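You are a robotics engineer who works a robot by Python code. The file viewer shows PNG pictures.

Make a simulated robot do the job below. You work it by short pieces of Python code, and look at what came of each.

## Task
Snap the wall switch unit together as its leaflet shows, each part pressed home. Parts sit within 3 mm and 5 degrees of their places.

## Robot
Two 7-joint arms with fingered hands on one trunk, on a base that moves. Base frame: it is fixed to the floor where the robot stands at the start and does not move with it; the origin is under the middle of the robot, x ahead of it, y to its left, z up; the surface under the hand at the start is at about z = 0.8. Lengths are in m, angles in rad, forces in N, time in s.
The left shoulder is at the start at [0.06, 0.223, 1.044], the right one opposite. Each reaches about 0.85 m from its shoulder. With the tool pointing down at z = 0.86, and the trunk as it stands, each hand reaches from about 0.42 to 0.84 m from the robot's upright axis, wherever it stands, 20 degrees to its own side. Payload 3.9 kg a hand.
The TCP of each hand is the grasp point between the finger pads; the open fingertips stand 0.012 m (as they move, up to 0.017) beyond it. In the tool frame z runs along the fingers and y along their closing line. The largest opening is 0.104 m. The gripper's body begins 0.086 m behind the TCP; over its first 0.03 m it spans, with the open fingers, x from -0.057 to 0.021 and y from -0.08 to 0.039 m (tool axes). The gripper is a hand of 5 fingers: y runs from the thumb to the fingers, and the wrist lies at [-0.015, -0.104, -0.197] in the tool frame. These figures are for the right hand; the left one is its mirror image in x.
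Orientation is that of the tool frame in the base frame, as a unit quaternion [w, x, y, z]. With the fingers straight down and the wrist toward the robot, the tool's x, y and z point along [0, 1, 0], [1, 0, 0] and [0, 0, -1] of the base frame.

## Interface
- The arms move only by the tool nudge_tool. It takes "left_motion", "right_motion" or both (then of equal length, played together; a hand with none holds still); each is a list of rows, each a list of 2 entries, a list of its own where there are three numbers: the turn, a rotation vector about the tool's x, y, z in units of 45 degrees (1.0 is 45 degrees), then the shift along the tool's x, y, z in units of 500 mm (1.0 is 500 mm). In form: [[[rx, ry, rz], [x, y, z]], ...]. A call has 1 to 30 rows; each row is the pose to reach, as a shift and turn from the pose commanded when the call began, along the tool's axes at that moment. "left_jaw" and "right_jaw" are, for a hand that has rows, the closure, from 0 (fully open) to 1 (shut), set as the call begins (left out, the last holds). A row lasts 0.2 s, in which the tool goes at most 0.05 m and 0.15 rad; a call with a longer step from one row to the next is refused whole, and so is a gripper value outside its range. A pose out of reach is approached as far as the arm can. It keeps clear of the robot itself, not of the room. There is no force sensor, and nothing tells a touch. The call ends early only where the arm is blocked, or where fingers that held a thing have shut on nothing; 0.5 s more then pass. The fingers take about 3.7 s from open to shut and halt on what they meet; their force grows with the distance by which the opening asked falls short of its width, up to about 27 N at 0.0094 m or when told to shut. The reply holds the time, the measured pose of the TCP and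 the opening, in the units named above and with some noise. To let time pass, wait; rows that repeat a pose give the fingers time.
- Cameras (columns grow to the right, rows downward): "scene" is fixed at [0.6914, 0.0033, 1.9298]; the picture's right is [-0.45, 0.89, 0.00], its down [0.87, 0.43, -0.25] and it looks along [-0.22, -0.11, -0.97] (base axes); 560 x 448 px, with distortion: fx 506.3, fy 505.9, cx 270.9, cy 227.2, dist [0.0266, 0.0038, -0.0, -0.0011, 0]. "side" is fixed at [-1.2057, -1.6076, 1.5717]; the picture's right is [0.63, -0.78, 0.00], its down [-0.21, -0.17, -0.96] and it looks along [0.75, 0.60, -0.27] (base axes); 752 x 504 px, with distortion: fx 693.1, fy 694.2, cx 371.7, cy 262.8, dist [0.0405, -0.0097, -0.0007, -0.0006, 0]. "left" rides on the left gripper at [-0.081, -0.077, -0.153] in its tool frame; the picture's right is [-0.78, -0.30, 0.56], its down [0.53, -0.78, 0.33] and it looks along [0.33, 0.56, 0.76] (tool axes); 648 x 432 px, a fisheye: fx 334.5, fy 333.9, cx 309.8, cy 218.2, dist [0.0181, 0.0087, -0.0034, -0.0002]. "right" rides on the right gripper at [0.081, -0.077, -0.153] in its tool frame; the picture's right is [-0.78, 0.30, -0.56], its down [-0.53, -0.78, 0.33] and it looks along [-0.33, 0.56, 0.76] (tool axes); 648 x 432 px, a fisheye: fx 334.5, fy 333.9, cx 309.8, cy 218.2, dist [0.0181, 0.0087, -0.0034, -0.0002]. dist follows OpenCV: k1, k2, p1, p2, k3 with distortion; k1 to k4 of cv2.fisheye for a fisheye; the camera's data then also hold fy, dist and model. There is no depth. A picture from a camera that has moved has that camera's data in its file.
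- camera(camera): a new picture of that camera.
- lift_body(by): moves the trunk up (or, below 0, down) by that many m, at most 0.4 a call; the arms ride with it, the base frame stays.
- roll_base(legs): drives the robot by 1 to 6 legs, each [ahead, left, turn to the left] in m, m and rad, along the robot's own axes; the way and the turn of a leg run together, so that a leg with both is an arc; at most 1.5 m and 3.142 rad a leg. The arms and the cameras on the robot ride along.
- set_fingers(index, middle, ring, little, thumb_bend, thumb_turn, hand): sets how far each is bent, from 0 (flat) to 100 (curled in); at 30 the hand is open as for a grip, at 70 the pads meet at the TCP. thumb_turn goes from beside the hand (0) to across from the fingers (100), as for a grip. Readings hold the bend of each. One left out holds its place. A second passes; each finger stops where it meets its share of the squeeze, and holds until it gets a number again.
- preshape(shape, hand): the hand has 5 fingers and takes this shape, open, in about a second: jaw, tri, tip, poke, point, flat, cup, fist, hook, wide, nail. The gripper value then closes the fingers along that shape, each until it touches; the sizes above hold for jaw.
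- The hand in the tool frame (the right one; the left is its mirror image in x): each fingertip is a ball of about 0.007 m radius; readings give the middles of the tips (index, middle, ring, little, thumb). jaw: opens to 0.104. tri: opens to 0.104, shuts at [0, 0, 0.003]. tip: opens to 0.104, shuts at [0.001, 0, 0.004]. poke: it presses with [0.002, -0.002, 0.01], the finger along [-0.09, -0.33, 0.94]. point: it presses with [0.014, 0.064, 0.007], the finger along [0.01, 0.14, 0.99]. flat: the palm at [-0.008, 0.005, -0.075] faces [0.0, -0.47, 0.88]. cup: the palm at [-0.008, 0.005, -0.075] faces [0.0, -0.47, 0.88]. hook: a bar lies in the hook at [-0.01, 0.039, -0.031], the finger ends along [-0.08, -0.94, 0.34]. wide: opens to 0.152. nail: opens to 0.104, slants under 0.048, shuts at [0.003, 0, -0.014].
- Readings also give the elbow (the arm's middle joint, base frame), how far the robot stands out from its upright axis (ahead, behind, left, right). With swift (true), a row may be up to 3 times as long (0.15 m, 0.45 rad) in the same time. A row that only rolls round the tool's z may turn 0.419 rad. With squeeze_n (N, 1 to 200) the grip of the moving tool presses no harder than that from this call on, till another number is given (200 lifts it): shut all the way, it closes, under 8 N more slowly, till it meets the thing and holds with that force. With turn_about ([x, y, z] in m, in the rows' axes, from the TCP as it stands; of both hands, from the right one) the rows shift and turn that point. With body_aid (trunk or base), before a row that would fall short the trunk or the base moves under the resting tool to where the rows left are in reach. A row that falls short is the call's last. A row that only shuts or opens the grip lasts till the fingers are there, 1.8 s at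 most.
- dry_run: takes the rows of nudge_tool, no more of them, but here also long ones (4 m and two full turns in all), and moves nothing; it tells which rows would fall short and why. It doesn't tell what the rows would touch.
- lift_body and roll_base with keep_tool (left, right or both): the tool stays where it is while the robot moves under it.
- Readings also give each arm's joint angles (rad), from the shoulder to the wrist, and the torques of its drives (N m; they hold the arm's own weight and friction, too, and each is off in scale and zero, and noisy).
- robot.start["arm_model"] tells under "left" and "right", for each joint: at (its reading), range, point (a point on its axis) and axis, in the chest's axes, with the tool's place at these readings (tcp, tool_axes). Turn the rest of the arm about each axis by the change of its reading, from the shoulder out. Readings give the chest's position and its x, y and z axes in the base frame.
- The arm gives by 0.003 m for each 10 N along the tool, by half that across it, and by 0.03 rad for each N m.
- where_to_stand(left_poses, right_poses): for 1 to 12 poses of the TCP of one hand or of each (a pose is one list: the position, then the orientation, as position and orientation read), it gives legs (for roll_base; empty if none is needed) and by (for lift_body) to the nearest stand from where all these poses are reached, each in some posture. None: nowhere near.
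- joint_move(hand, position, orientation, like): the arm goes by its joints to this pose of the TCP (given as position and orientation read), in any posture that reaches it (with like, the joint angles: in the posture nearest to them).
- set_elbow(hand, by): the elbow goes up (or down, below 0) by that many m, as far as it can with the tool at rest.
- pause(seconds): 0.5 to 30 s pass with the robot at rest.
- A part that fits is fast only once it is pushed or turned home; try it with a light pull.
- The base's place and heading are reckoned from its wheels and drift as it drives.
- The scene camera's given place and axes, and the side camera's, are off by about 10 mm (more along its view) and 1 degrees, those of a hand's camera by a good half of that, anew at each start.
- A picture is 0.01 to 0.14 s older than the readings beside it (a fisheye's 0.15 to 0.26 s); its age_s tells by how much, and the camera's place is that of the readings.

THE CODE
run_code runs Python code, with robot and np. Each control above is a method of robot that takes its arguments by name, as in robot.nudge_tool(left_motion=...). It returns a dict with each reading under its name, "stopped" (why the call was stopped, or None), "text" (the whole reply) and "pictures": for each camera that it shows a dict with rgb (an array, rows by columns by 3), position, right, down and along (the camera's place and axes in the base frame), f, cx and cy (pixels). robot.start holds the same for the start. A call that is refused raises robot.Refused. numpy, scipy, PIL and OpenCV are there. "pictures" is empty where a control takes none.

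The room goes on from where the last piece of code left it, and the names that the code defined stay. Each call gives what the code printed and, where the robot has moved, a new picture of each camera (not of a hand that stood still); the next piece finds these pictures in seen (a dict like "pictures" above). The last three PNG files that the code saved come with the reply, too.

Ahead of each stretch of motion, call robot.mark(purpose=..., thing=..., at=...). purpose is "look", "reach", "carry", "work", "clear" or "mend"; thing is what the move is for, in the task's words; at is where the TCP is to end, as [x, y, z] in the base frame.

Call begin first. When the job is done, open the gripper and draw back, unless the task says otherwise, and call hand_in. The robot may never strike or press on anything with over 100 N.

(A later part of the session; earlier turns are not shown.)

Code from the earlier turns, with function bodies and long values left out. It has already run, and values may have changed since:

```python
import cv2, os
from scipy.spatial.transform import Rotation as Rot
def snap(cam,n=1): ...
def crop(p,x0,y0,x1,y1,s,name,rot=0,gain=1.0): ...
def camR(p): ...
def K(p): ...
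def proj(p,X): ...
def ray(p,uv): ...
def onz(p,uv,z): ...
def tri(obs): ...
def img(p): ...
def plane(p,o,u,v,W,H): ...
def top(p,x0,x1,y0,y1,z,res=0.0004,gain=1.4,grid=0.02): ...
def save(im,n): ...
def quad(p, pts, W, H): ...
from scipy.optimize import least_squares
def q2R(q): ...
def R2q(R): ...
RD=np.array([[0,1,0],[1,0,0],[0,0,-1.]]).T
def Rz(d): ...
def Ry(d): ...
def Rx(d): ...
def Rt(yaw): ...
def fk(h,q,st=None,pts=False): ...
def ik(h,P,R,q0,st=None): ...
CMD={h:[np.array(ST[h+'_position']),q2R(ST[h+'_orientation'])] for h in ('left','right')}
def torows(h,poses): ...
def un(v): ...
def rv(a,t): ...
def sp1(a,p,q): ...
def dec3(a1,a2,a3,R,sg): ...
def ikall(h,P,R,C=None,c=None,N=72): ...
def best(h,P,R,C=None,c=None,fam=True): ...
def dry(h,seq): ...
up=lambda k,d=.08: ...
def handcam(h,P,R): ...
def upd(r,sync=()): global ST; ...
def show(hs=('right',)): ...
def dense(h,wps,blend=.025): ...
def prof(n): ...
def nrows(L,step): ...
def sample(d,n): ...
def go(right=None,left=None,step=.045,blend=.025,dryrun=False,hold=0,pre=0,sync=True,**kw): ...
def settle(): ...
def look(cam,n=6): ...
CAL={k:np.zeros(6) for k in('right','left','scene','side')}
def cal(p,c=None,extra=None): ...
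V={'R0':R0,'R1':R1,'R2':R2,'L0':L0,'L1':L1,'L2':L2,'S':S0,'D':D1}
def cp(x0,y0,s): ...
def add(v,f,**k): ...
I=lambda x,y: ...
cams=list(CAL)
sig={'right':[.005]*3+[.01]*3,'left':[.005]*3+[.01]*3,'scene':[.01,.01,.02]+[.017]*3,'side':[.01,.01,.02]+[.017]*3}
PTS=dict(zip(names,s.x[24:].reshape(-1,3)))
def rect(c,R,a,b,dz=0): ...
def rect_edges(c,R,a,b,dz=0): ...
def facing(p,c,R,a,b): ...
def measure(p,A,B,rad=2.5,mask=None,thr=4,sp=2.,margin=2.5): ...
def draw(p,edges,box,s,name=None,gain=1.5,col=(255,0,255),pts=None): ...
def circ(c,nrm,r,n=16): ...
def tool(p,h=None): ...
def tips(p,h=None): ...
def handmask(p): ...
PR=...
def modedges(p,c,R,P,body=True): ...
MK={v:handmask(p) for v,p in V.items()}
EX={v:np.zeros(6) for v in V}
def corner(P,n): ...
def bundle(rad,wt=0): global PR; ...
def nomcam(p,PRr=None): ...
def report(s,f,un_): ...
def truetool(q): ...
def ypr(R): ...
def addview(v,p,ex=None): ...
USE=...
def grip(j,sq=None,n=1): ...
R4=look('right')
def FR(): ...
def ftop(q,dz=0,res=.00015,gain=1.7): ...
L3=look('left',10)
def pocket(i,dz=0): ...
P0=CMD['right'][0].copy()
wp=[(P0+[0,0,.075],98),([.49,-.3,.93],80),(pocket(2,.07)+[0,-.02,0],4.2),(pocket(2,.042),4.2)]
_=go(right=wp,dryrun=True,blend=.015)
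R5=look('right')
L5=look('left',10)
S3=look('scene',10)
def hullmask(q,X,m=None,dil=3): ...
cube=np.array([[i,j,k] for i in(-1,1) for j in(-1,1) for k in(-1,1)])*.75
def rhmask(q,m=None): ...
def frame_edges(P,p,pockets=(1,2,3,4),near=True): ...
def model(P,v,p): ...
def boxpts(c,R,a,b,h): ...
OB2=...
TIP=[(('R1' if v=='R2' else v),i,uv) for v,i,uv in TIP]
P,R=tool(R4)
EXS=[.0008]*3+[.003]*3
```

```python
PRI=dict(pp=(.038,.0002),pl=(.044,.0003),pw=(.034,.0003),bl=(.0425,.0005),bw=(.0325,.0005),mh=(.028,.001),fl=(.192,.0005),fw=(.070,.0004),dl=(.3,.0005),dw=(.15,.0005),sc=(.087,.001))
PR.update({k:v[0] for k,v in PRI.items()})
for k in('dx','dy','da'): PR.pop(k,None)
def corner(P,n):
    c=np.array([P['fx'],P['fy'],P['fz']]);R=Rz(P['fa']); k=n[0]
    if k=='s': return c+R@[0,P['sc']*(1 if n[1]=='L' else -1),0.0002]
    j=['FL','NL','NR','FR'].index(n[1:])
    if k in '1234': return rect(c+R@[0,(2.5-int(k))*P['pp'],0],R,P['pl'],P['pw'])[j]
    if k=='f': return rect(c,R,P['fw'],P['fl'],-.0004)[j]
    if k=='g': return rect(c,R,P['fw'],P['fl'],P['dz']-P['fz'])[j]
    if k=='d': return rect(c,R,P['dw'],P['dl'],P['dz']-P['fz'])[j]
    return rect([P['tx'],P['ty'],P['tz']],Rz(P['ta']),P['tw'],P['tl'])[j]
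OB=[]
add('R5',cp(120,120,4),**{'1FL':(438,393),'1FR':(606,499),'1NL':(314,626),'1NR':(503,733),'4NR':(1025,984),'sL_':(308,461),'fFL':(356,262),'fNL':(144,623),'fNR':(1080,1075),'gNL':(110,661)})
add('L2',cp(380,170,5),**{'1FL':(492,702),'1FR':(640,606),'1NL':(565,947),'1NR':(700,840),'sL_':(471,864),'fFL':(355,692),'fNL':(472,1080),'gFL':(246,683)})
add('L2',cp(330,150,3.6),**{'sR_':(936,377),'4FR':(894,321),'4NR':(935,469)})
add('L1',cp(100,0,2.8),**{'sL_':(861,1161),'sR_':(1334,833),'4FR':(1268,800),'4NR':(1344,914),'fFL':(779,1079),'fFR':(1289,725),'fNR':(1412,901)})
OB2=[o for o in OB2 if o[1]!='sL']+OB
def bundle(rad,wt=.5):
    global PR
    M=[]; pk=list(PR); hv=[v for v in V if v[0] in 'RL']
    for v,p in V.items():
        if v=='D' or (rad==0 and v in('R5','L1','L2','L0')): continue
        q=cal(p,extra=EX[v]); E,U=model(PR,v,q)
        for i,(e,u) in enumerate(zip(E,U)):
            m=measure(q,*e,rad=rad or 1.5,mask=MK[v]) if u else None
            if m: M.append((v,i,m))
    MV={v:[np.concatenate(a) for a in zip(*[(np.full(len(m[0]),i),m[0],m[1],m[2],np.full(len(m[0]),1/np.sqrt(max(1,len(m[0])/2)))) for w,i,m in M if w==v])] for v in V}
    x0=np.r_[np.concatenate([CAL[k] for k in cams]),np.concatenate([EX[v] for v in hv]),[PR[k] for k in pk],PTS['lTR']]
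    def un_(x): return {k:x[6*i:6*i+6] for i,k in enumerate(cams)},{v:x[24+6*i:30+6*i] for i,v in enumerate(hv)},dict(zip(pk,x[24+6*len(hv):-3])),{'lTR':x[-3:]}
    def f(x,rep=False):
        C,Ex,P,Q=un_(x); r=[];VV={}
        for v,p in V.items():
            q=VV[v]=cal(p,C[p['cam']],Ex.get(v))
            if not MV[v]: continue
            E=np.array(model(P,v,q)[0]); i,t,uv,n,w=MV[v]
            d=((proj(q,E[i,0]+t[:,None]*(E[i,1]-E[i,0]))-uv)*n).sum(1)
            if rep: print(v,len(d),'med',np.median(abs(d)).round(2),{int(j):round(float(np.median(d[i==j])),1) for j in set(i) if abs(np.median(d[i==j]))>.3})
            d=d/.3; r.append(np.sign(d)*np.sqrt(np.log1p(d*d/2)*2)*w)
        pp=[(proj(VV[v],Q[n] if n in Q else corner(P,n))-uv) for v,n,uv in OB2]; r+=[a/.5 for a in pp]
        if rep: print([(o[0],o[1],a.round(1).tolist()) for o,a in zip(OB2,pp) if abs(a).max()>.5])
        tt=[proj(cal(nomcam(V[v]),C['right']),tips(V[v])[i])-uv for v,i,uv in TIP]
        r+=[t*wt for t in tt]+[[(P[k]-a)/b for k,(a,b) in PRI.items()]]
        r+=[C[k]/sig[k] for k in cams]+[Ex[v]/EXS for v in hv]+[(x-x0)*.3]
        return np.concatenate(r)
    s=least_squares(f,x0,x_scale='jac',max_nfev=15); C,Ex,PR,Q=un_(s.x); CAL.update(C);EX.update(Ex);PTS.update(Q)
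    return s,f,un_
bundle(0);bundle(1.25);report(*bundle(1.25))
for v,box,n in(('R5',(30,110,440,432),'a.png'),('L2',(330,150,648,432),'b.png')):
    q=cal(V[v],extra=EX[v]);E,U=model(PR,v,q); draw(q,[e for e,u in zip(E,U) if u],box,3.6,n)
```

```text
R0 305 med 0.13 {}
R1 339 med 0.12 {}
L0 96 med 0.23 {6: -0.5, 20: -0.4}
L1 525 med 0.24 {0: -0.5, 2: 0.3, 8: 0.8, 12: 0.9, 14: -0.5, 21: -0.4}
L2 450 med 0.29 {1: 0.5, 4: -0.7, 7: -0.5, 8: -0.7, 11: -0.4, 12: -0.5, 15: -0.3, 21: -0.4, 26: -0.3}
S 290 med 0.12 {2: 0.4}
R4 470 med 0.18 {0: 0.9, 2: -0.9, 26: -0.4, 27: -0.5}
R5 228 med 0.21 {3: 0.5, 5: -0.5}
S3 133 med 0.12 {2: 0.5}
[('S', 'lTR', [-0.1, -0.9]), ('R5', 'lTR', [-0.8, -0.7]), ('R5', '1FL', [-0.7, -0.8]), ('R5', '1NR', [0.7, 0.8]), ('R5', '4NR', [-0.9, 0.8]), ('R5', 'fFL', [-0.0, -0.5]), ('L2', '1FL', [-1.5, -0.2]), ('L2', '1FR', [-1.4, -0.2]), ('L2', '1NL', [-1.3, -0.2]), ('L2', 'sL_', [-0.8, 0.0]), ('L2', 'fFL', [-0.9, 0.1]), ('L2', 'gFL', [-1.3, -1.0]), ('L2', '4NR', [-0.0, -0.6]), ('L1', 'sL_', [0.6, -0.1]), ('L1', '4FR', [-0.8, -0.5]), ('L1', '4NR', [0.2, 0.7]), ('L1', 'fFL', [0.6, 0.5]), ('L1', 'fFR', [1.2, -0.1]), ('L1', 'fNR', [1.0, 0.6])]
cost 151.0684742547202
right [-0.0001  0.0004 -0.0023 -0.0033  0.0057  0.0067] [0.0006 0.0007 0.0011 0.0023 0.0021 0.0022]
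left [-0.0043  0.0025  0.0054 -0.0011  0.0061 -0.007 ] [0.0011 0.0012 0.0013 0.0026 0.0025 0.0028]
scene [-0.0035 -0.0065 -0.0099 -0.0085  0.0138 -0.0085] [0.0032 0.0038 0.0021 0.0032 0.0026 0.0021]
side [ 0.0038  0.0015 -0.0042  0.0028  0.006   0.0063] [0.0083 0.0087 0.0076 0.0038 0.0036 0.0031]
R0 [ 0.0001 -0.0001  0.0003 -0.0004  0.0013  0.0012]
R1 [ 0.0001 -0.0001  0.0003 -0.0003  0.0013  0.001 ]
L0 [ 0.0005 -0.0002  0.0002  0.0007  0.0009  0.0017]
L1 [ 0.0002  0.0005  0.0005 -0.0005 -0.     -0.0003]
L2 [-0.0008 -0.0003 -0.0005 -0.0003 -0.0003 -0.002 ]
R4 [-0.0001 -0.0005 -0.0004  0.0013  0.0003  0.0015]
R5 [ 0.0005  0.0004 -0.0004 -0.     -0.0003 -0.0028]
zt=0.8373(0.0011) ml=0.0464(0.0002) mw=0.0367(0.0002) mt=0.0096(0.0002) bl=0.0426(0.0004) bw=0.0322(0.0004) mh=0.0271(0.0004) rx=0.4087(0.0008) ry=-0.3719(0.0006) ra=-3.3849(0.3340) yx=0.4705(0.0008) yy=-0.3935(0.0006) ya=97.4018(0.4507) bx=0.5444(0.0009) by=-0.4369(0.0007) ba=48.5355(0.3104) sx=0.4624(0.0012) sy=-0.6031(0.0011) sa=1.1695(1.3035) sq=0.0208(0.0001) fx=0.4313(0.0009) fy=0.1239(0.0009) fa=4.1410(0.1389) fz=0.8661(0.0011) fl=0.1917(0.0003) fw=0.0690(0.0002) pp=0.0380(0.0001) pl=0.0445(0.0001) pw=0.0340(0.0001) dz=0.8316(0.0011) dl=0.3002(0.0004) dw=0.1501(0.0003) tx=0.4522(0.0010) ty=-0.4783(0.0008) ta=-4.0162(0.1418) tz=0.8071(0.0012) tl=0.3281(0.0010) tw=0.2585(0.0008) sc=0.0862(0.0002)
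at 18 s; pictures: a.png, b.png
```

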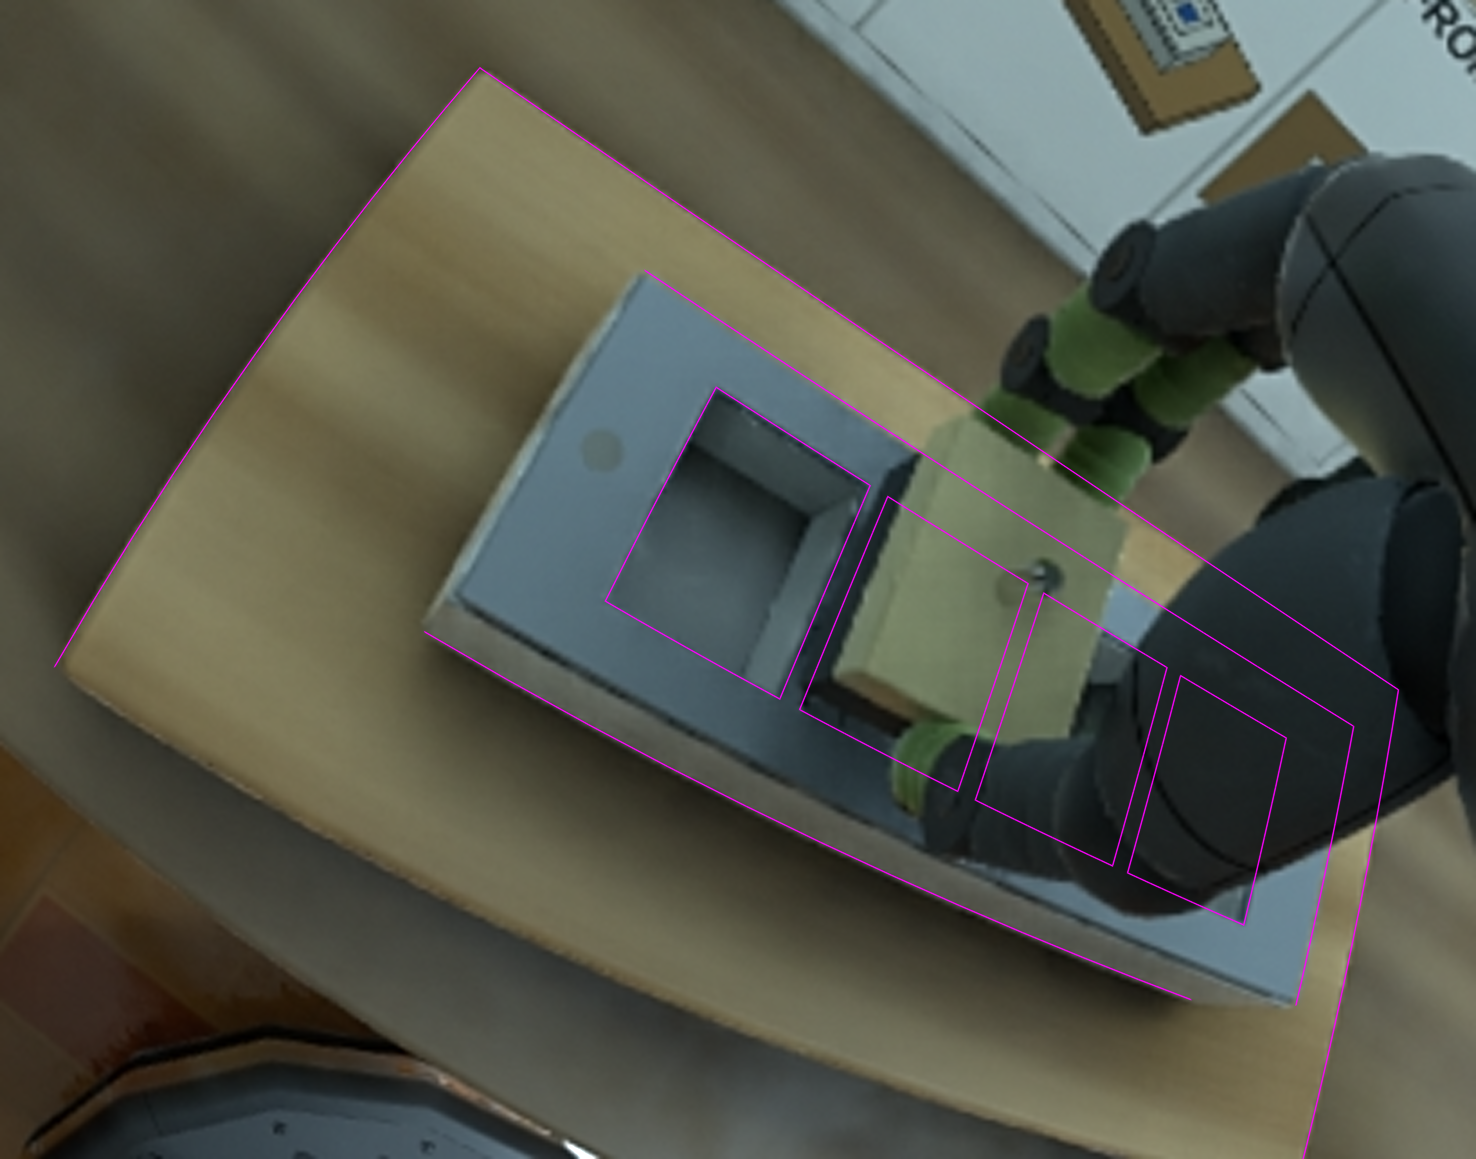

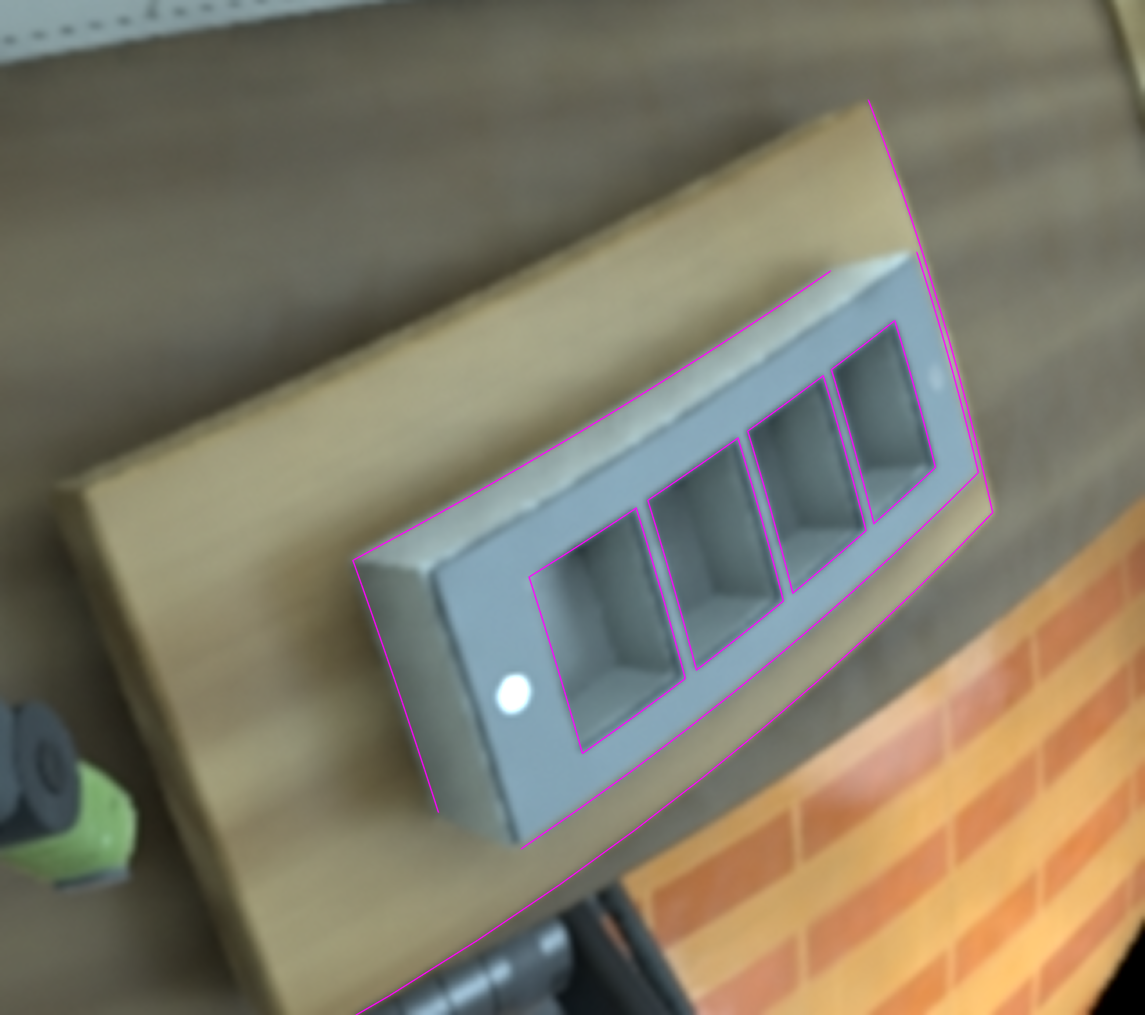

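```python
addview('L5',L5,EX['L2']); USE['f'].add('L5')
P,R=tool(L5,'right'); q=cal(L5); MK['L5']=rhmask(q,hullmask(q,boxpts(P,R@RD.T,.048,.038,.03),MK['L5']))
OB2=[(('L5',)+o[1:]) if (o[0]=='L2' and o[1] in('1FL','1FR','1NL','1NR','sL_','fFL','fNL','gFL')) else o for o in OB2]
bundle(1.25);report(*bundle(1.25))
def efit(x0,scene,prior,rads=(2.5,1.5,1.25),pts=None,thr=4):
    """scene(x)-> list of (view, edges, use, mask)"""
    x=np.array(x0,float)
    for rad in rads:
        M=[]
        for q,E,U,mk in scene(x):
            a=[(i,measure(q,*E[i][:2],rad=rad,mask=mk,thr=thr)) for i in range(len(E)) if U[i] and rad>0]
            M.append([np.concatenate(b) for b in zip(*[(np.full(len(m[0]),i),*m,np.full(len(m[0]),1/np.sqrt(max(1,len(m[0])/3)))) for i,m in a if m])])
        def f(x,rep=None):
            r=[prior(x)]+([pts(x)] if pts else [])
            for (q,E,U,mk),m in zip(scene(x),M):
                if not m: continue
                i,t,uv,n,w=m;E=np.array(E); d=((proj(q,E[i,0]+t[:,None]*(E[i,1]-E[i,0]))-uv)*n).sum(1)
                if rep is not None: rep.append({int(j):round(float(np.median(d[i==j])),1) for j in sorted(set(i))})
                d=d/(.3 if rad<2 else 1); r.append(np.sign(d)*np.sqrt(np.log1p(d*d/2)*2)*w)
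            return np.concatenate(r)
        s=least_squares(f,x,x_scale='jac',max_nfev=30); x=s.x
    rep=[];f(x,rep)
    return x,np.sqrt(np.diag(np.linalg.pinv(s.jac.T@s.jac))),rep
def register(p,mask,edges,ex0=None,rads=(2,1.25,1.25),verbose=True):
    ex0=np.zeros(6) if ex0 is None else ex0
    def sc(x):
        q=cal(p,extra=x); return [(q,*edges(q),mask)]
    x,sd,rep=efit(ex0,sc,lambda x:(x-ex0)/([.001]*3+[.003]*3),rads)
    if verbose: print(p['cam'],'ex',x,'n',len(rep[0]),'bad',{k:v for k,v in rep[0].items() if abs(v)>.4})
    q=cal(p,extra=x); q['ex']=x; return q
def objfit(views,c0,R0_,edges,ps=(.004,.004,.004,.03,.03,.05),rads=(3,2,1.25),thr=4):
    ob=lambda x:(c0+x[:3],Rot.from_rotvec(x[3:]).as_matrix()@R0_)
    x,sd,rep=efit(np.zeros(6),lambda x:[(q,*edges(q,*ob(x)),mk) for q,mk in views],lambda x:x/ps,rads,thr=thr)
    print('sd',(sd[:3]*1000).round(2),np.degrees(sd[3:]).round(2),rep)
    return ob(x)
def rel(c,R,i,h=0.028):
    F,RF=FR(); e=Rot.from_matrix(RF.T@R).as_rotvec(degrees=True)
    print('top rel pocket mm',(RF.T@(c-pocket(i))*1000).round(2),'bottom',(RF.T@(c-R[:,2]*h-pocket(i))*1000).round(2),'rot',e.round(2))
def medges(q,c,R):
    E,U=modedges(q,c,R,PR); fc=facing(q,c,R,PR['ml'],PR['mw'])
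    U[:4]=[f<-.02 for f in fc]
    for a,b,z0,z1 in((PR['ml'],PR['mw'],0,-PR['mt']),(PR['bl'],PR['bw'],-.014,-PR['mh'])):
        A=rect(c,R,a,b,z0);B=rect(c,R,a,b,z1)
        for j in range(4): E.append((A[j],B[j]));U.append((fc[j]>0)!=(fc[j-1]>0))
    return E,U
qr=cal(R5,extra=EX['R5']);ql=cal(L5,extra=EX['L5'])
Pt,Rr=truetool(qr);print(Pt,ypr(Rr))
for vs in([(qr,handmask(R5))],[(ql,None)],[(qr,handmask(R5)),(ql,None)]):
    c,R=objfit(vs,Pt+Rr@[.001,0,-.001],Rr@RD.T,medges); rel(c,R,2); print('in tool',Rr.T@(c-Pt))
def both(qr,ql,ef,name='a.png',br=(200,170,400,370),bl=(450,240,610,400),gain=1.8):
    ims=[]
    for q,b in((qr,br),(ql,bl)):
        E,U=ef(q); ims.append(draw(q,[e for e,u in zip(E,U) if u],b,800/(b[3]-b[1]),gain=gain))
    save(np.hstack(ims),name)
both(qr,ql,lambda q:medges(q,c,R))
```

```text
R0 305 med 0.13 {}
R1 338 med 0.12 {}
L0 96 med 0.19 {6: -0.4, 20: -0.4}
L1 523 med 0.27 {0: -0.5, 2: 0.4, 8: 0.7, 12: 0.9, 13: -0.4, 14: -0.6, 18: -0.4, 21: -0.4}
L2 486 med 0.13 {1: 0.5, 2: -1.1}
S 290 med 0.12 {2: 0.4}
R4 471 med 0.14 {0: 0.9, 2: -0.9, 26: -0.4, 27: -0.5}
R5 228 med 0.23 {3: 0.5, 5: -0.5}
S3 133 med 0.12 {2: 0.5}
L5 172 med 0.13 {9: -0.5, 20: -0.4}
[('S', 'lTR', [-0.1, -0.9]), ('R5', 'lTR', [-0.8, -0.7]), ('R5', '1FL', [-0.6, -0.7]), ('R5', '1NR', [0.8, 0.8]), ('R5', '4NR', [-0.9, 0.8]), ('R5', 'fFL', [-0.0, -0.6]), ('L5', '1FL', [-0.6, 0.1]), ('L5', '1NL', [-0.5, 0.0]), ('L5', '1NR', [1.0, 0.6]), ('L5', 'fNL', [0.9, 0.0]), ('L5', 'gFL', [-0.6, -0.9]), ('L1', 'sL_', [0.5, -0.1]), ('L1', '4FR', [-0.8, -0.4]), ('L1', '4NR', [0.2, 0.7]), ('L1', 'fFR', [1.2, -0.2]), ('L1', 'fNR', [1.0, 0.6])]
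cost 135.49960948364767
right [-0.0001  0.0003 -0.0019 -0.0037  0.0056  0.007 ] [0.0006 0.0007 0.0011 0.0022 0.0021 0.0022]
left [-0.0037  0.003   0.006  -0.0013  0.0041 -0.0074] [0.001  0.0012 0.0013 0.0022 0.0023 0.0027]
scene [-0.0033 -0.0064 -0.0096 -0.0086  0.0137 -0.008 ] [0.0031 0.0038 0.0021 0.0032 0.0026 0.002 ]
side [ 0.0034  0.0014 -0.0037  0.0026  0.0061  0.0064] [0.0083 0.0087 0.0076 0.0038 0.0036 0.0031]
R0 [ 0.0001 -0.0001  0.0002 -0.0004  0.0011  0.0011]
R1 [ 0.0001 -0.0001  0.0003 -0.0001  0.0012  0.0011]
L0 [ 0.0006 -0.0003  0.0001  0.0014  0.0012  0.0021]
L1 [-0.0002  0.0002  0.0003  0.0007  0.0011  0.0004]
L2 [ 0.0001 -0.0003  0.      0.0003 -0.0006 -0.0027]
R4 [-0.0001 -0.0004 -0.0003  0.0012  0.0003  0.0015]
R5 [ 0.0004  0.0002 -0.0003  0.0001 -0.0006 -0.0028]
L5 [-0.0007  0.0004 -0.0003 -0.0024 -0.0013 -0.0005]
zt=0.8370(0.0011) ml=0.0464(0.0002) mw=0.0367(0.0002) mt=0.0096(0.0002) bl=0.0425(0.0004) bw=0.0322(0.0004) mh=0.0270(0.0004) rx=0.4088(0.0008) ry=-0.3717(0.0006) ra=-3.4005(0.3333) yx=0.4706(0.0008) yy=-0.3933(0.0006) ya=97.3817(0.4501) bx=0.5444(0.0009) by=-0.4368(0.0007) ba=48.5255(0.3088) sx=0.4624(0.0012) sy=-0.6029(0.0011) sa=1.1957(1.3051) sq=0.0208(0.0001) fx=0.4316(0.0009) fy=0.1241(0.0008) fa=4.1119(0.1341) fz=0.8657(0.0010) fl=0.1918(0.0003) fw=0.0690(0.0002) pp=0.0380(0.0001) pl=0.0444(0.0001) pw=0.0340(0.0001) dz=0.8310(0.0011) dl=0.3003(0.0004) dw=0.1501(0.0003) tx=0.4523(0.0010) ty=-0.4782(0.0008) ta=-4.0393(0.1399) tz=0.8068(0.0012) tl=0.3281(0.0010) tw=0.2585(0.0008) sc=0.0862(0.0002)
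[0.4288 0.1468 0.8999] [ 4.44  0.02 -0.26]
sd [0.27 0.27 0.59] [0.5  0.4  0.35] [{2: 0.1, 4: 0.1, 5: -0.0, 8: 0.1, 9: -0.0, 16: -0.0}]
top rel pocket mm [-0.99  6.32 37.59] bottom [-0.78  6.78  9.6 ] rot [ 0.93 -0.43  0.52]
in tool [ 0.0024  0.0002 -0.0034]
sd [0.32 0.59 0.6 ] [0.51 0.55 0.49] [{1: 0.0, 2: -0.0, 4: -0.1, 7: -0.0, 8: 0.1, 13: -0.1, 15: -0.2, 17: 0.3}]
top rel pocket mm [-0.61  5.29 35.94] bottom [-0.98  5.52  7.95] rot [ 0.47  0.76 -0.25]
in tool [ 0.0014  0.0006 -0.0018]
sd [0.09 0.13 0.14] [0.36 0.32 0.28] [{2: -0.1, 4: 0.0, 5: -0.1, 8: 0.0, 9: -0.2, 16: -0.3}, {1: 0.0, 2: -0.0, 4: -0.1, 7: -0.3, 8: 0.3, 13: -0.4, 15: -0.1, 17: 0.1}]
top rel pocket mm [-0.49  5.87 36.5 ] bottom [-0.37  6.3   8.5 ] rot [ 0.86 -0.25  0.73]
in tool [ 0.002   0.0007 -0.0023]
at 18 s; pictures: a.png
```

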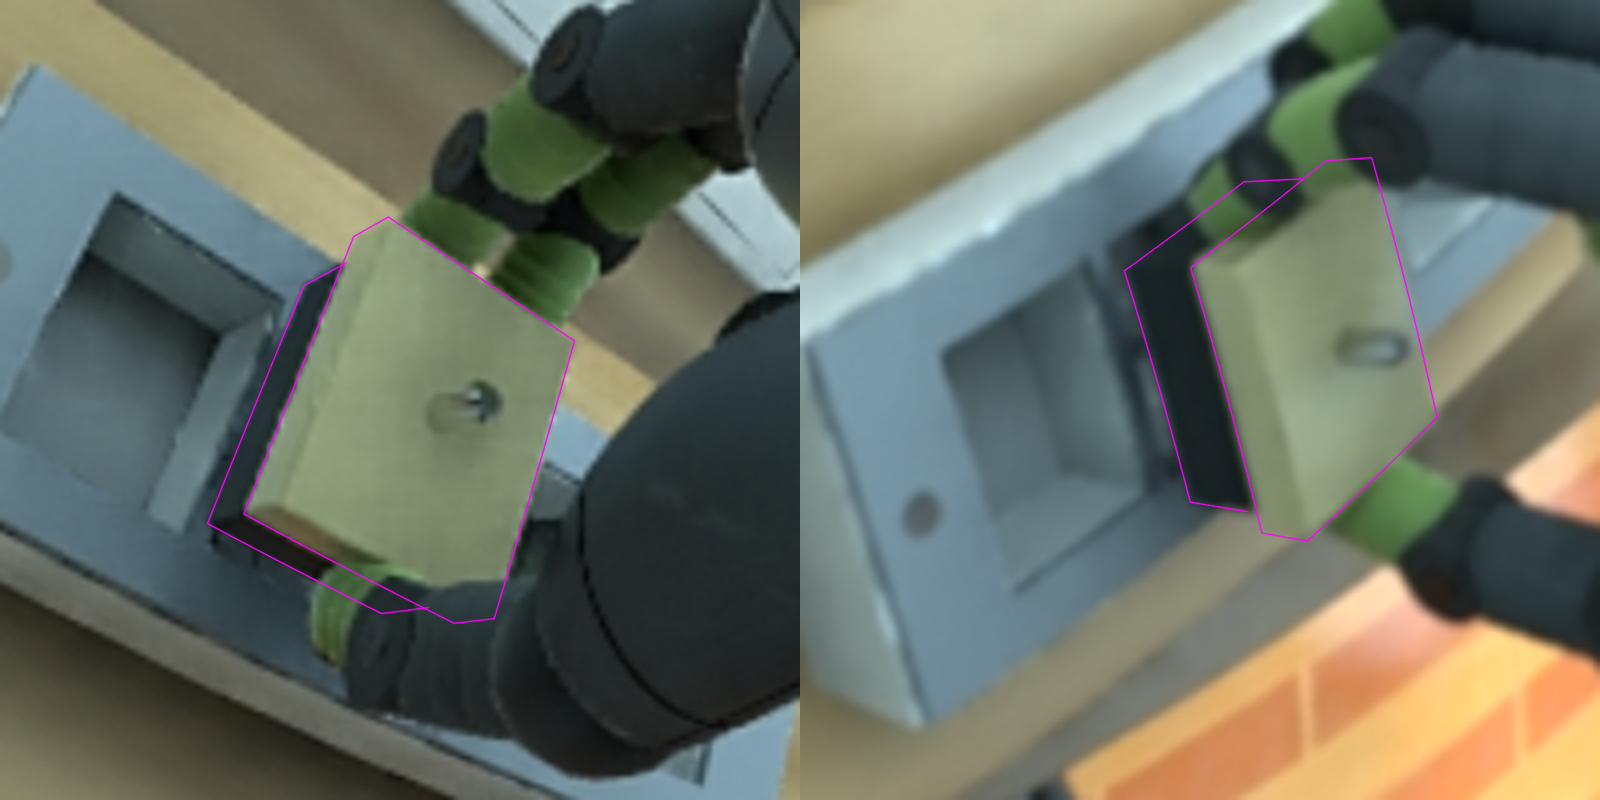

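```python
def shift(d,rot=(0,0,0),about=None,**kw):
    """d in mm, rot in deg, both in the frame's axes"""
    F,RF=FR(); dR=Rot.from_rotvec(RF@np.radians(rot)).as_matrix(); P,R=CMD['right']
    kw.setdefault('step',.006)
    return go(right=[(P+RF@np.array(d)/1000,dR@R)],sync=False,**kw)
PLACED=[]
LASTEX={'right':EX['R5'].copy(),'left':EX['L5'].copy()}
def stereo(held=(.048,.038,.03),n=6,pockets=None):
    out=[]
    for cam in('right','left'):
        p=look(cam,n); q=cal(p,extra=LASTEX[cam]); m=handmask(p); P,R=tool(p,'right')
        if held: m=hullmask(q,boxpts(P+[0,0,.003],R@RD.T,*held),m)
        if cam=='left': m=rhmask(q,m)
        for i,h in PLACED: m=hullmask(q,boxpts(pocket(i,h),FR()[1],.047,.037,h),m,2)
        out.append(register(p,m,lambda q:frame_edges(PR,q,[i for i in(1,2,3,4) if i not in [a for a,b in PLACED]]),LASTEX[cam]))
    return out
shift([.4,-5.9,-4],[-.6,0,-.5]); settle()
qr,ql=stereo(); Pt,Rr=truetool(qr); print(Pt,ypr(Rr),'cmd-true',CMD['right'][0]-Pt)
c,R=objfit([(qr,handmask(qr)),(ql,None)],Pt+Rr@[.002,.0007,-.0023],Rr@RD.T,medges); rel(c,R,2)
def withframe(ef):
    def g(q):
        E,U=ef(q);e,u=frame_edges(PR,q,[i for i in(1,2,3,4) if i not in [a for a,b in PLACED]]); return list(E)+[(a,b,(0,255,255)) for a,b in e],list(U)+list(u)
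    return g
both(qr,ql,withframe(lambda q:medges(q,c,R)))
```

```text
t 18.6 stopped None
right [0.4287 0.1413 0.8948] err mm [-1.8  1.5 -3. ] rot err deg [-0.21  0.01  0.03] w 0.0402 
 q [1.347, -0.063, -1.491, 1.655, 0.644, -1.705, 1.534] elbow [0.3386, -0.1829, 1.0656] 
 tq [15.23, -2.74, 6.32, 0.87, -0.52, -0.03, 0.0] bend [54.0, 54.0, 100.0, 100.0, 55.0, 100.0] 
 tips [[0.0085, 0.0287, 0.0042], [-0.0086, 0.028, 0.0041], [-0.0247, -0.0048, -0.0651], [-0.0369, -0.0059, -0.0705], [0.0, -0.0289, 0.0026]]
right ex [ 0.0006 -0.0005 -0.0004  0.0038 -0.0006 -0.0022] n 8 bad {3: 0.5}
left ex [-0.0004  0.0006  0.0001 -0.002  -0.0007  0.0009] n 10 bad {21: 0.8}
[0.4294 0.1409 0.8952] [ 3.99 -0.14 -0.84] cmd-true [ 0.0011 -0.0011  0.0026]
sd [0.09 0.18 0.16] [0.49 0.35 0.34] [{2: -0.9, 4: 1.2, 5: 0.0, 8: 0.4, 9: 0.2, 16: -0.1}, {1: -0.1, 2: 0.6, 4: -0.3, 7: -0.1, 8: -0.2, 13: 0.1, 17: 0.6}]
top rel pocket mm [-0.64  0.88 32.45] bottom [-0.6   0.55  4.45] rot [-0.68 -0.08 -0.45]
at 19 s; pictures: scene, right, side, a.png
```

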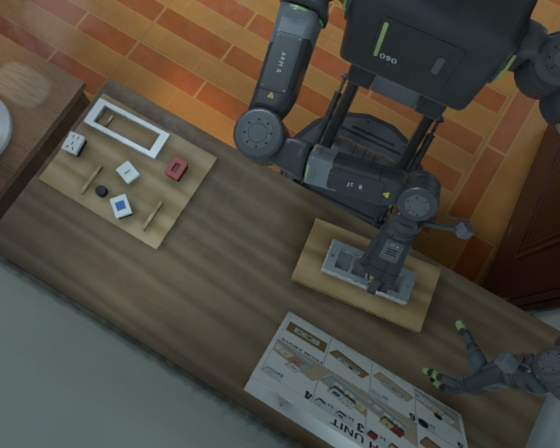

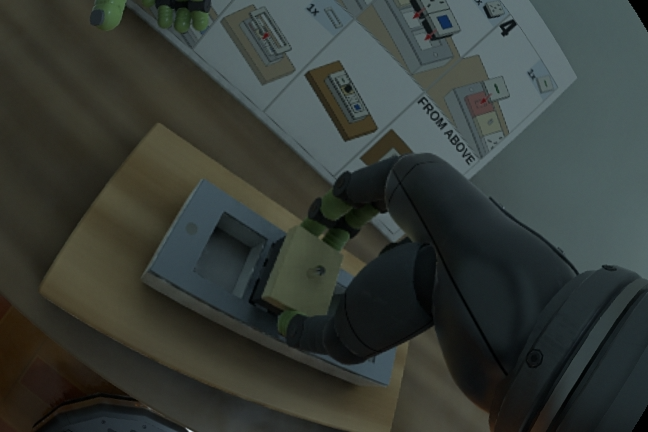

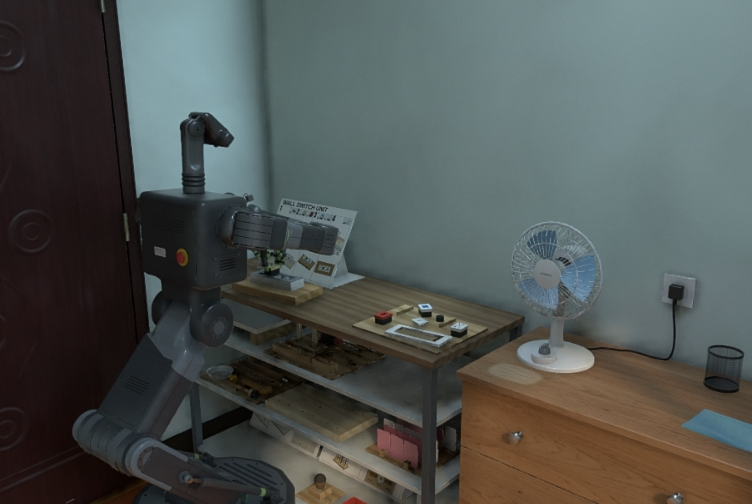

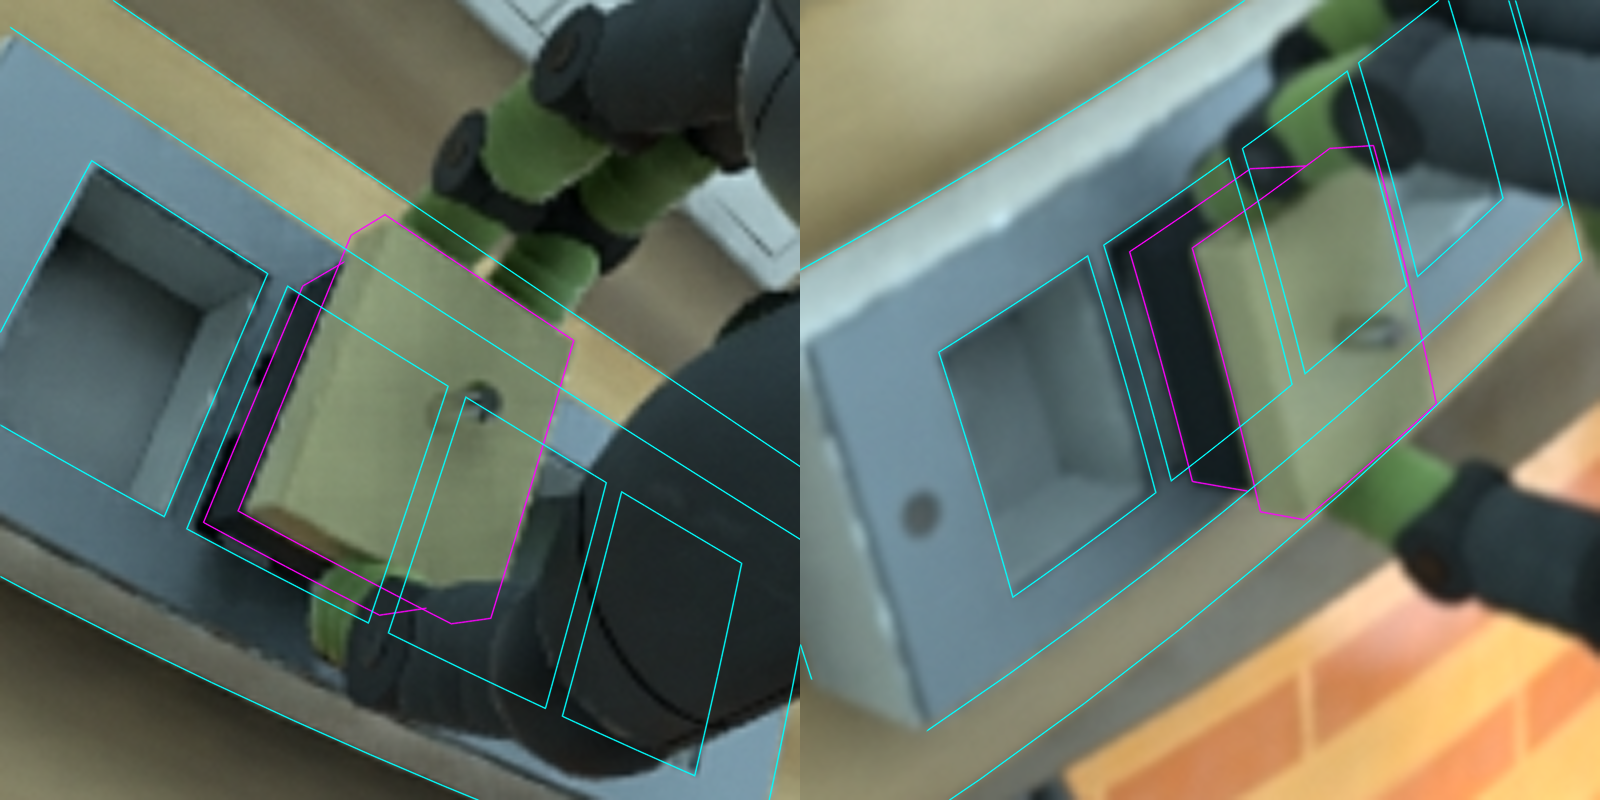

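```python
def pedges(q,c,R):
    E,U=medges(q,c,R); U[8:12]=[False]*4; U[16:]=[False]*4; return E,U
c,R=objfit([(qr,handmask(qr)),(ql,None)],Pt+Rr@[.002,.0007,-.0023],Rr@RD.T,pedges,ps=(.003,.003,.003,.01,.01,.03),rads=(2,1.25)); rel(c,R,2)
d=FR()[1].T@(c-pocket(2))*1000
assert abs(d[:2]).max()<1.2
shift([-d[0],-d[1],-17],step=.005); settle()
qr,ql=stereo(); Pt,Rr=truetool(qr); print(Pt,ypr(Rr),'cmd-true',CMD['right'][0]-Pt)
c,R=objfit([(qr,handmask(qr)),(ql,None)],Pt+Rr@[.002,.0007,-.0023],Rr@RD.T,pedges,ps=(.003,.003,.003,.02,.02,.03),rads=(2,1.25)); rel(c,R,2);print('in tool',Rr.T@(c-Pt))
both(qr,ql,lambda q:pedges(q,c,R))
```

```text
sd [0.12 0.19 0.2 ] [0.43 0.46 0.53] [{2: -1.0, 4: 1.1, 5: 0.1}, {1: -0.1, 2: 0.4, 4: -0.2, 7: -0.0, 13: 0.2}]
top rel pocket mm [-0.74  0.68 32.17] bottom [-0.78  0.42  4.17] rot [-0.53  0.08 -0.87]
t 20.9 stopped None
right [0.4304 0.1395 0.88  ] err mm [-0.8  0.4 -0.8] rot err deg [-0.21  0.01  0.03] w 0.0405 
 q [1.367, -0.056, -1.56, 1.641, 0.665, -1.646, 1.58] elbow [0.3398, -0.1851, 1.069] 
 tq [14.07, -2.3, 5.91, 0.76, -0.5, 0.09, 0.0] bend [54.0, 54.0, 100.0, 100.0, 55.0, 100.0] 
 tips [[0.0085, 0.0287, 0.0042], [-0.0086, 0.028, 0.0041], [-0.0252, -0.0043, -0.0653], [-0.0369, -0.0059, -0.0705], [0.0009, -0.0286, 0.0022]]
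right ex [-0.0011 -0.0003 -0.0013  0.0032 -0.0017 -0.0014] n 10 bad {3: 0.5}
left ex [-0.0003  0.0009  0.0003 -0.0017 -0.0016 -0.0004] n 10 bad {9: -0.5}
[0.43   0.1399 0.8788] [ 3.95 -0.17 -0.83] cmd-true [ 0.0012 -0.0008  0.0021]
sd [0.11 0.17 0.21] [0.62 0.7  0.52] [{2: -0.2, 4: 0.3, 5: 0.2}, {1: 0.1, 2: 0.4, 4: -0.7, 7: 0.6, 13: 0.3}]
top rel pocket mm [-0.25 -0.49 15.76] bottom [ -0.16  -0.42 -12.24] rot [ 0.15 -0.19 -1.1 ]
in tool [ 0.0026  0.0002 -0.0027]
at 21 s; pictures: scene, right, side, a.png
```

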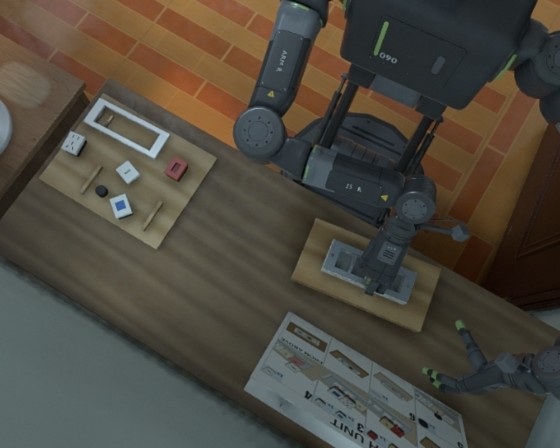

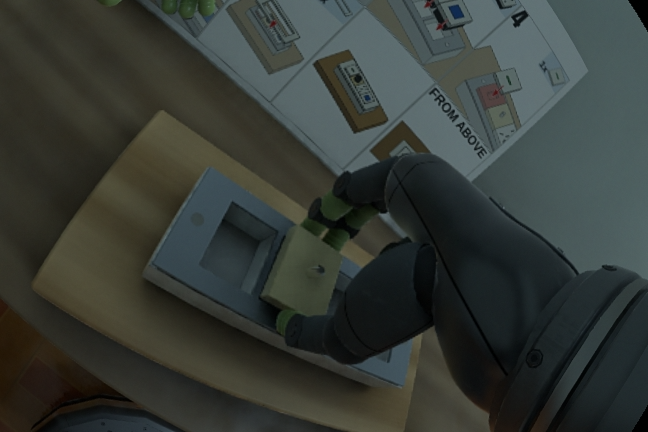

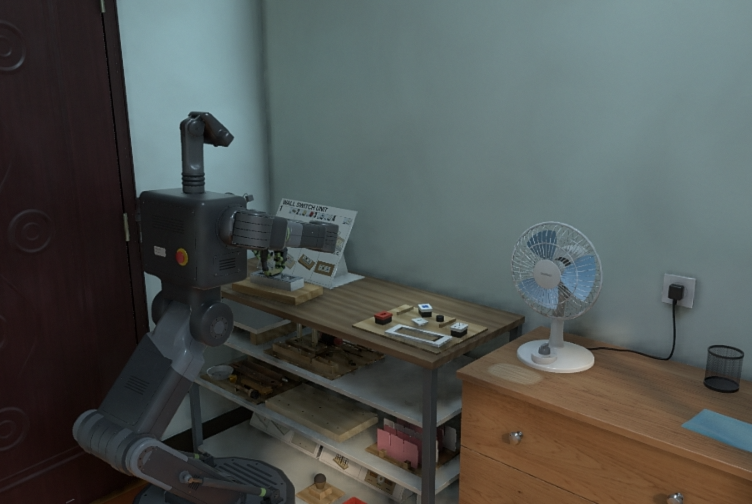

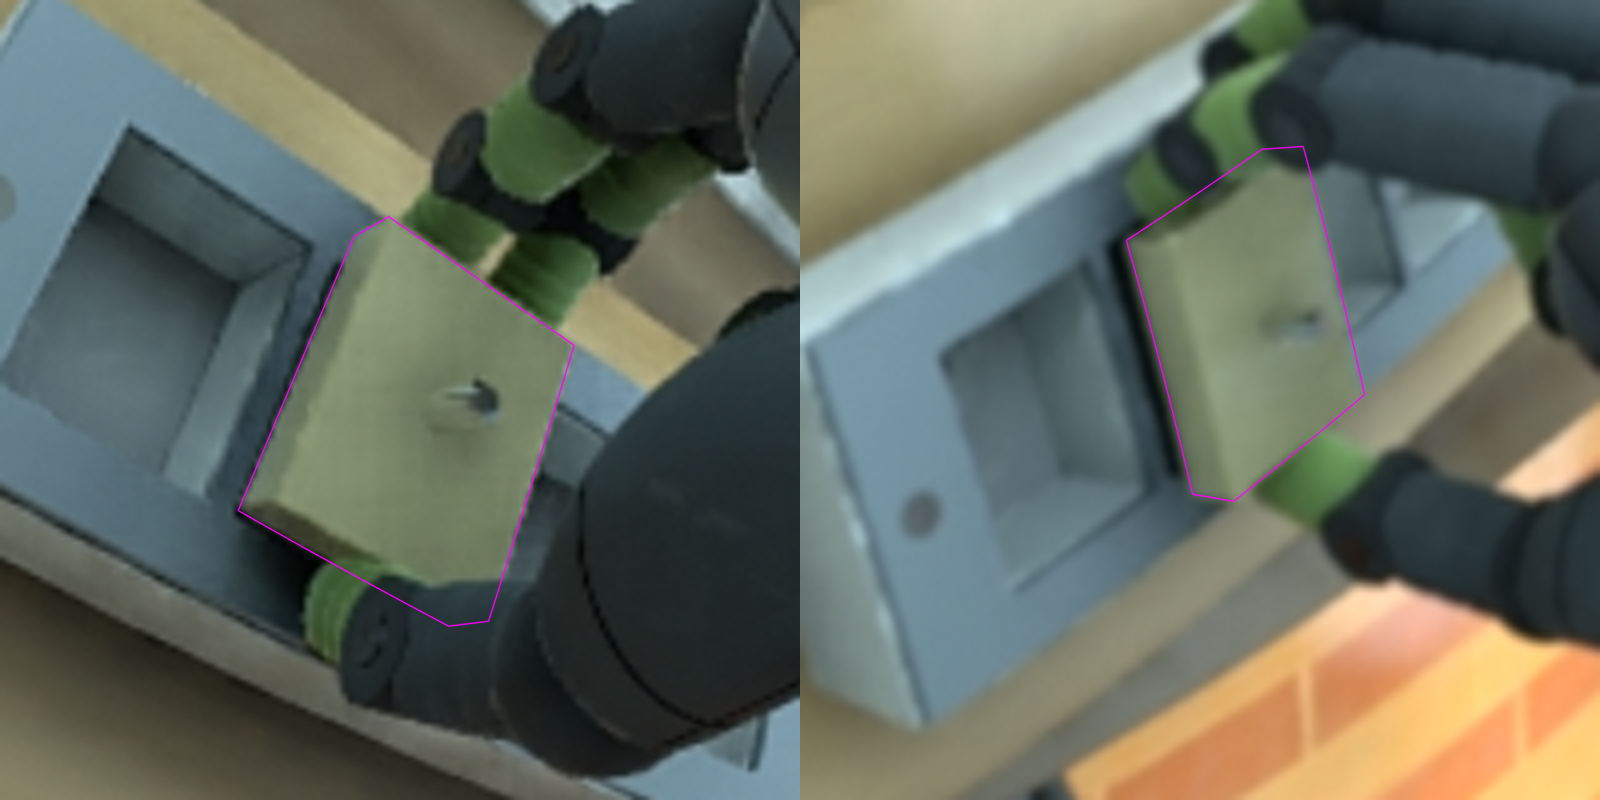

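```python
robot.mark(purpose='work',thing='yellow dimmer module',at=pocket(2,.02).tolist())
grip(.48,200)
shift([0,2,19],step=.012)
grip(.83)
qr,ql=stereo(held=(.048,.038,.032)); Pt,Rr=truetool(qr); print(Pt,ypr(Rr),'cmd-true',CMD['right'][0]-Pt)
c,R=objfit([(qr,handmask(qr)),(ql,rhmask(ql))],pocket(2,.014),FR()[1],pedges,ps=(.001,.001,.004,.02,.02,.03),rads=(4,2,1.25)); rel(c,R,2);print('in tool',Rr.T@(c-Pt))
both(qr,ql,lambda q:pedges(q,c,R))
```

```text
t 22.9 stopped None
right [0.4303 0.1398 0.8796] err mm [-0.9  0.7 -1.2] rot err deg [-0.29 -0.07  0.03] w 0.0538 
 q [1.367, -0.056, -1.56, 1.641, 0.665, -1.646, 1.58] elbow [0.3398, -0.1851, 1.069] 
 tq [14.84, -1.48, 6.11, 1.02, -0.59, 0.0, 0.03] bend [49.0, 50.0, 96.0, 97.0, 49.0, 100.0] 
 tips [[0.0093, 0.0344, 0.0038], [-0.0082, 0.0332, 0.0034], [-0.0245, -0.0066, -0.0557], [-0.0368, -0.0069, -0.063], [-0.0001, -0.0351, 0.0033]]
t 23.8 stopped None
right [0.4289 0.1418 0.8981] err mm [-2.2  0.7 -1.7] rot err deg [-0.29 -0.07  0.03] w 0.0538 
 q [1.391, -0.065, -1.527, 1.648, 0.689, -1.677, 1.566] elbow [0.3426, -0.1808, 1.0781] 
 tq [14.7, -2.11, 6.24, 0.79, -0.57, -0.01, 0.0] bend [49.0, 50.0, 95.0, 96.0, 49.0, 100.0] 
 tips [[0.0093, 0.0344, 0.0038], [-0.0082, 0.0332, 0.0034], [-0.0256, -0.0082, -0.0547], [-0.0365, -0.0083, -0.0618], [-0.0001, -0.0351, 0.0033]]
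t 25.0 stopped None
right [0.4289 0.1418 0.8978] err mm [-2.2  0.7 -2. ] rot err deg [-0.21  0.01  0.03] w 0.0165 
 q [1.389, -0.065, -1.527, 1.646, 0.689, -1.676, 1.566] elbow [0.3426, -0.1808, 1.0781] 
 tq [14.75, -1.48, 6.19, 0.96, -0.58, 0.04, 0.01] bend [64.0, 64.0, 95.0, 96.0, 63.0, 100.0] 
 tips [[0.0093, 0.0147, 0.0042], [-0.0086, 0.0148, 0.0041], [-0.0246, -0.0071, -0.0566], [-0.0362, -0.0075, -0.062], [-0.0002, -0.0165, 0.0031]]
right ex [-0.0002 -0.0005 -0.0017  0.0025 -0.0025 -0.0032] n 10 bad {10: 0.7}
left ex [-0.0003  0.0003 -0.0002 -0.0023 -0.0016  0.0012] n 10 bad {9: -0.5, 10: 1.1, 21: 0.5}
[0.4294 0.1428 0.8975] [ 4.07 -0.11 -0.83] cmd-true [ 0.0017 -0.0017  0.0023]
sd [0.09 0.11 0.16] [0.6  0.61 0.38] [{2: -0.2, 4: -0.2, 5: 0.0, 12: 0.0}, {1: -0.2, 2: 0.5, 4: -0.0, 7: -0.1, 13: -0.1}]
top rel pocket mm [-0.2  -0.07 11.2 ] bottom [ -0.44  -0.3  -16.8 ] rot [-0.47  0.49 -0.11]
in tool [0.0004 0.0006 0.0206]
at 25 s; pictures: scene, right, side, a.png
```

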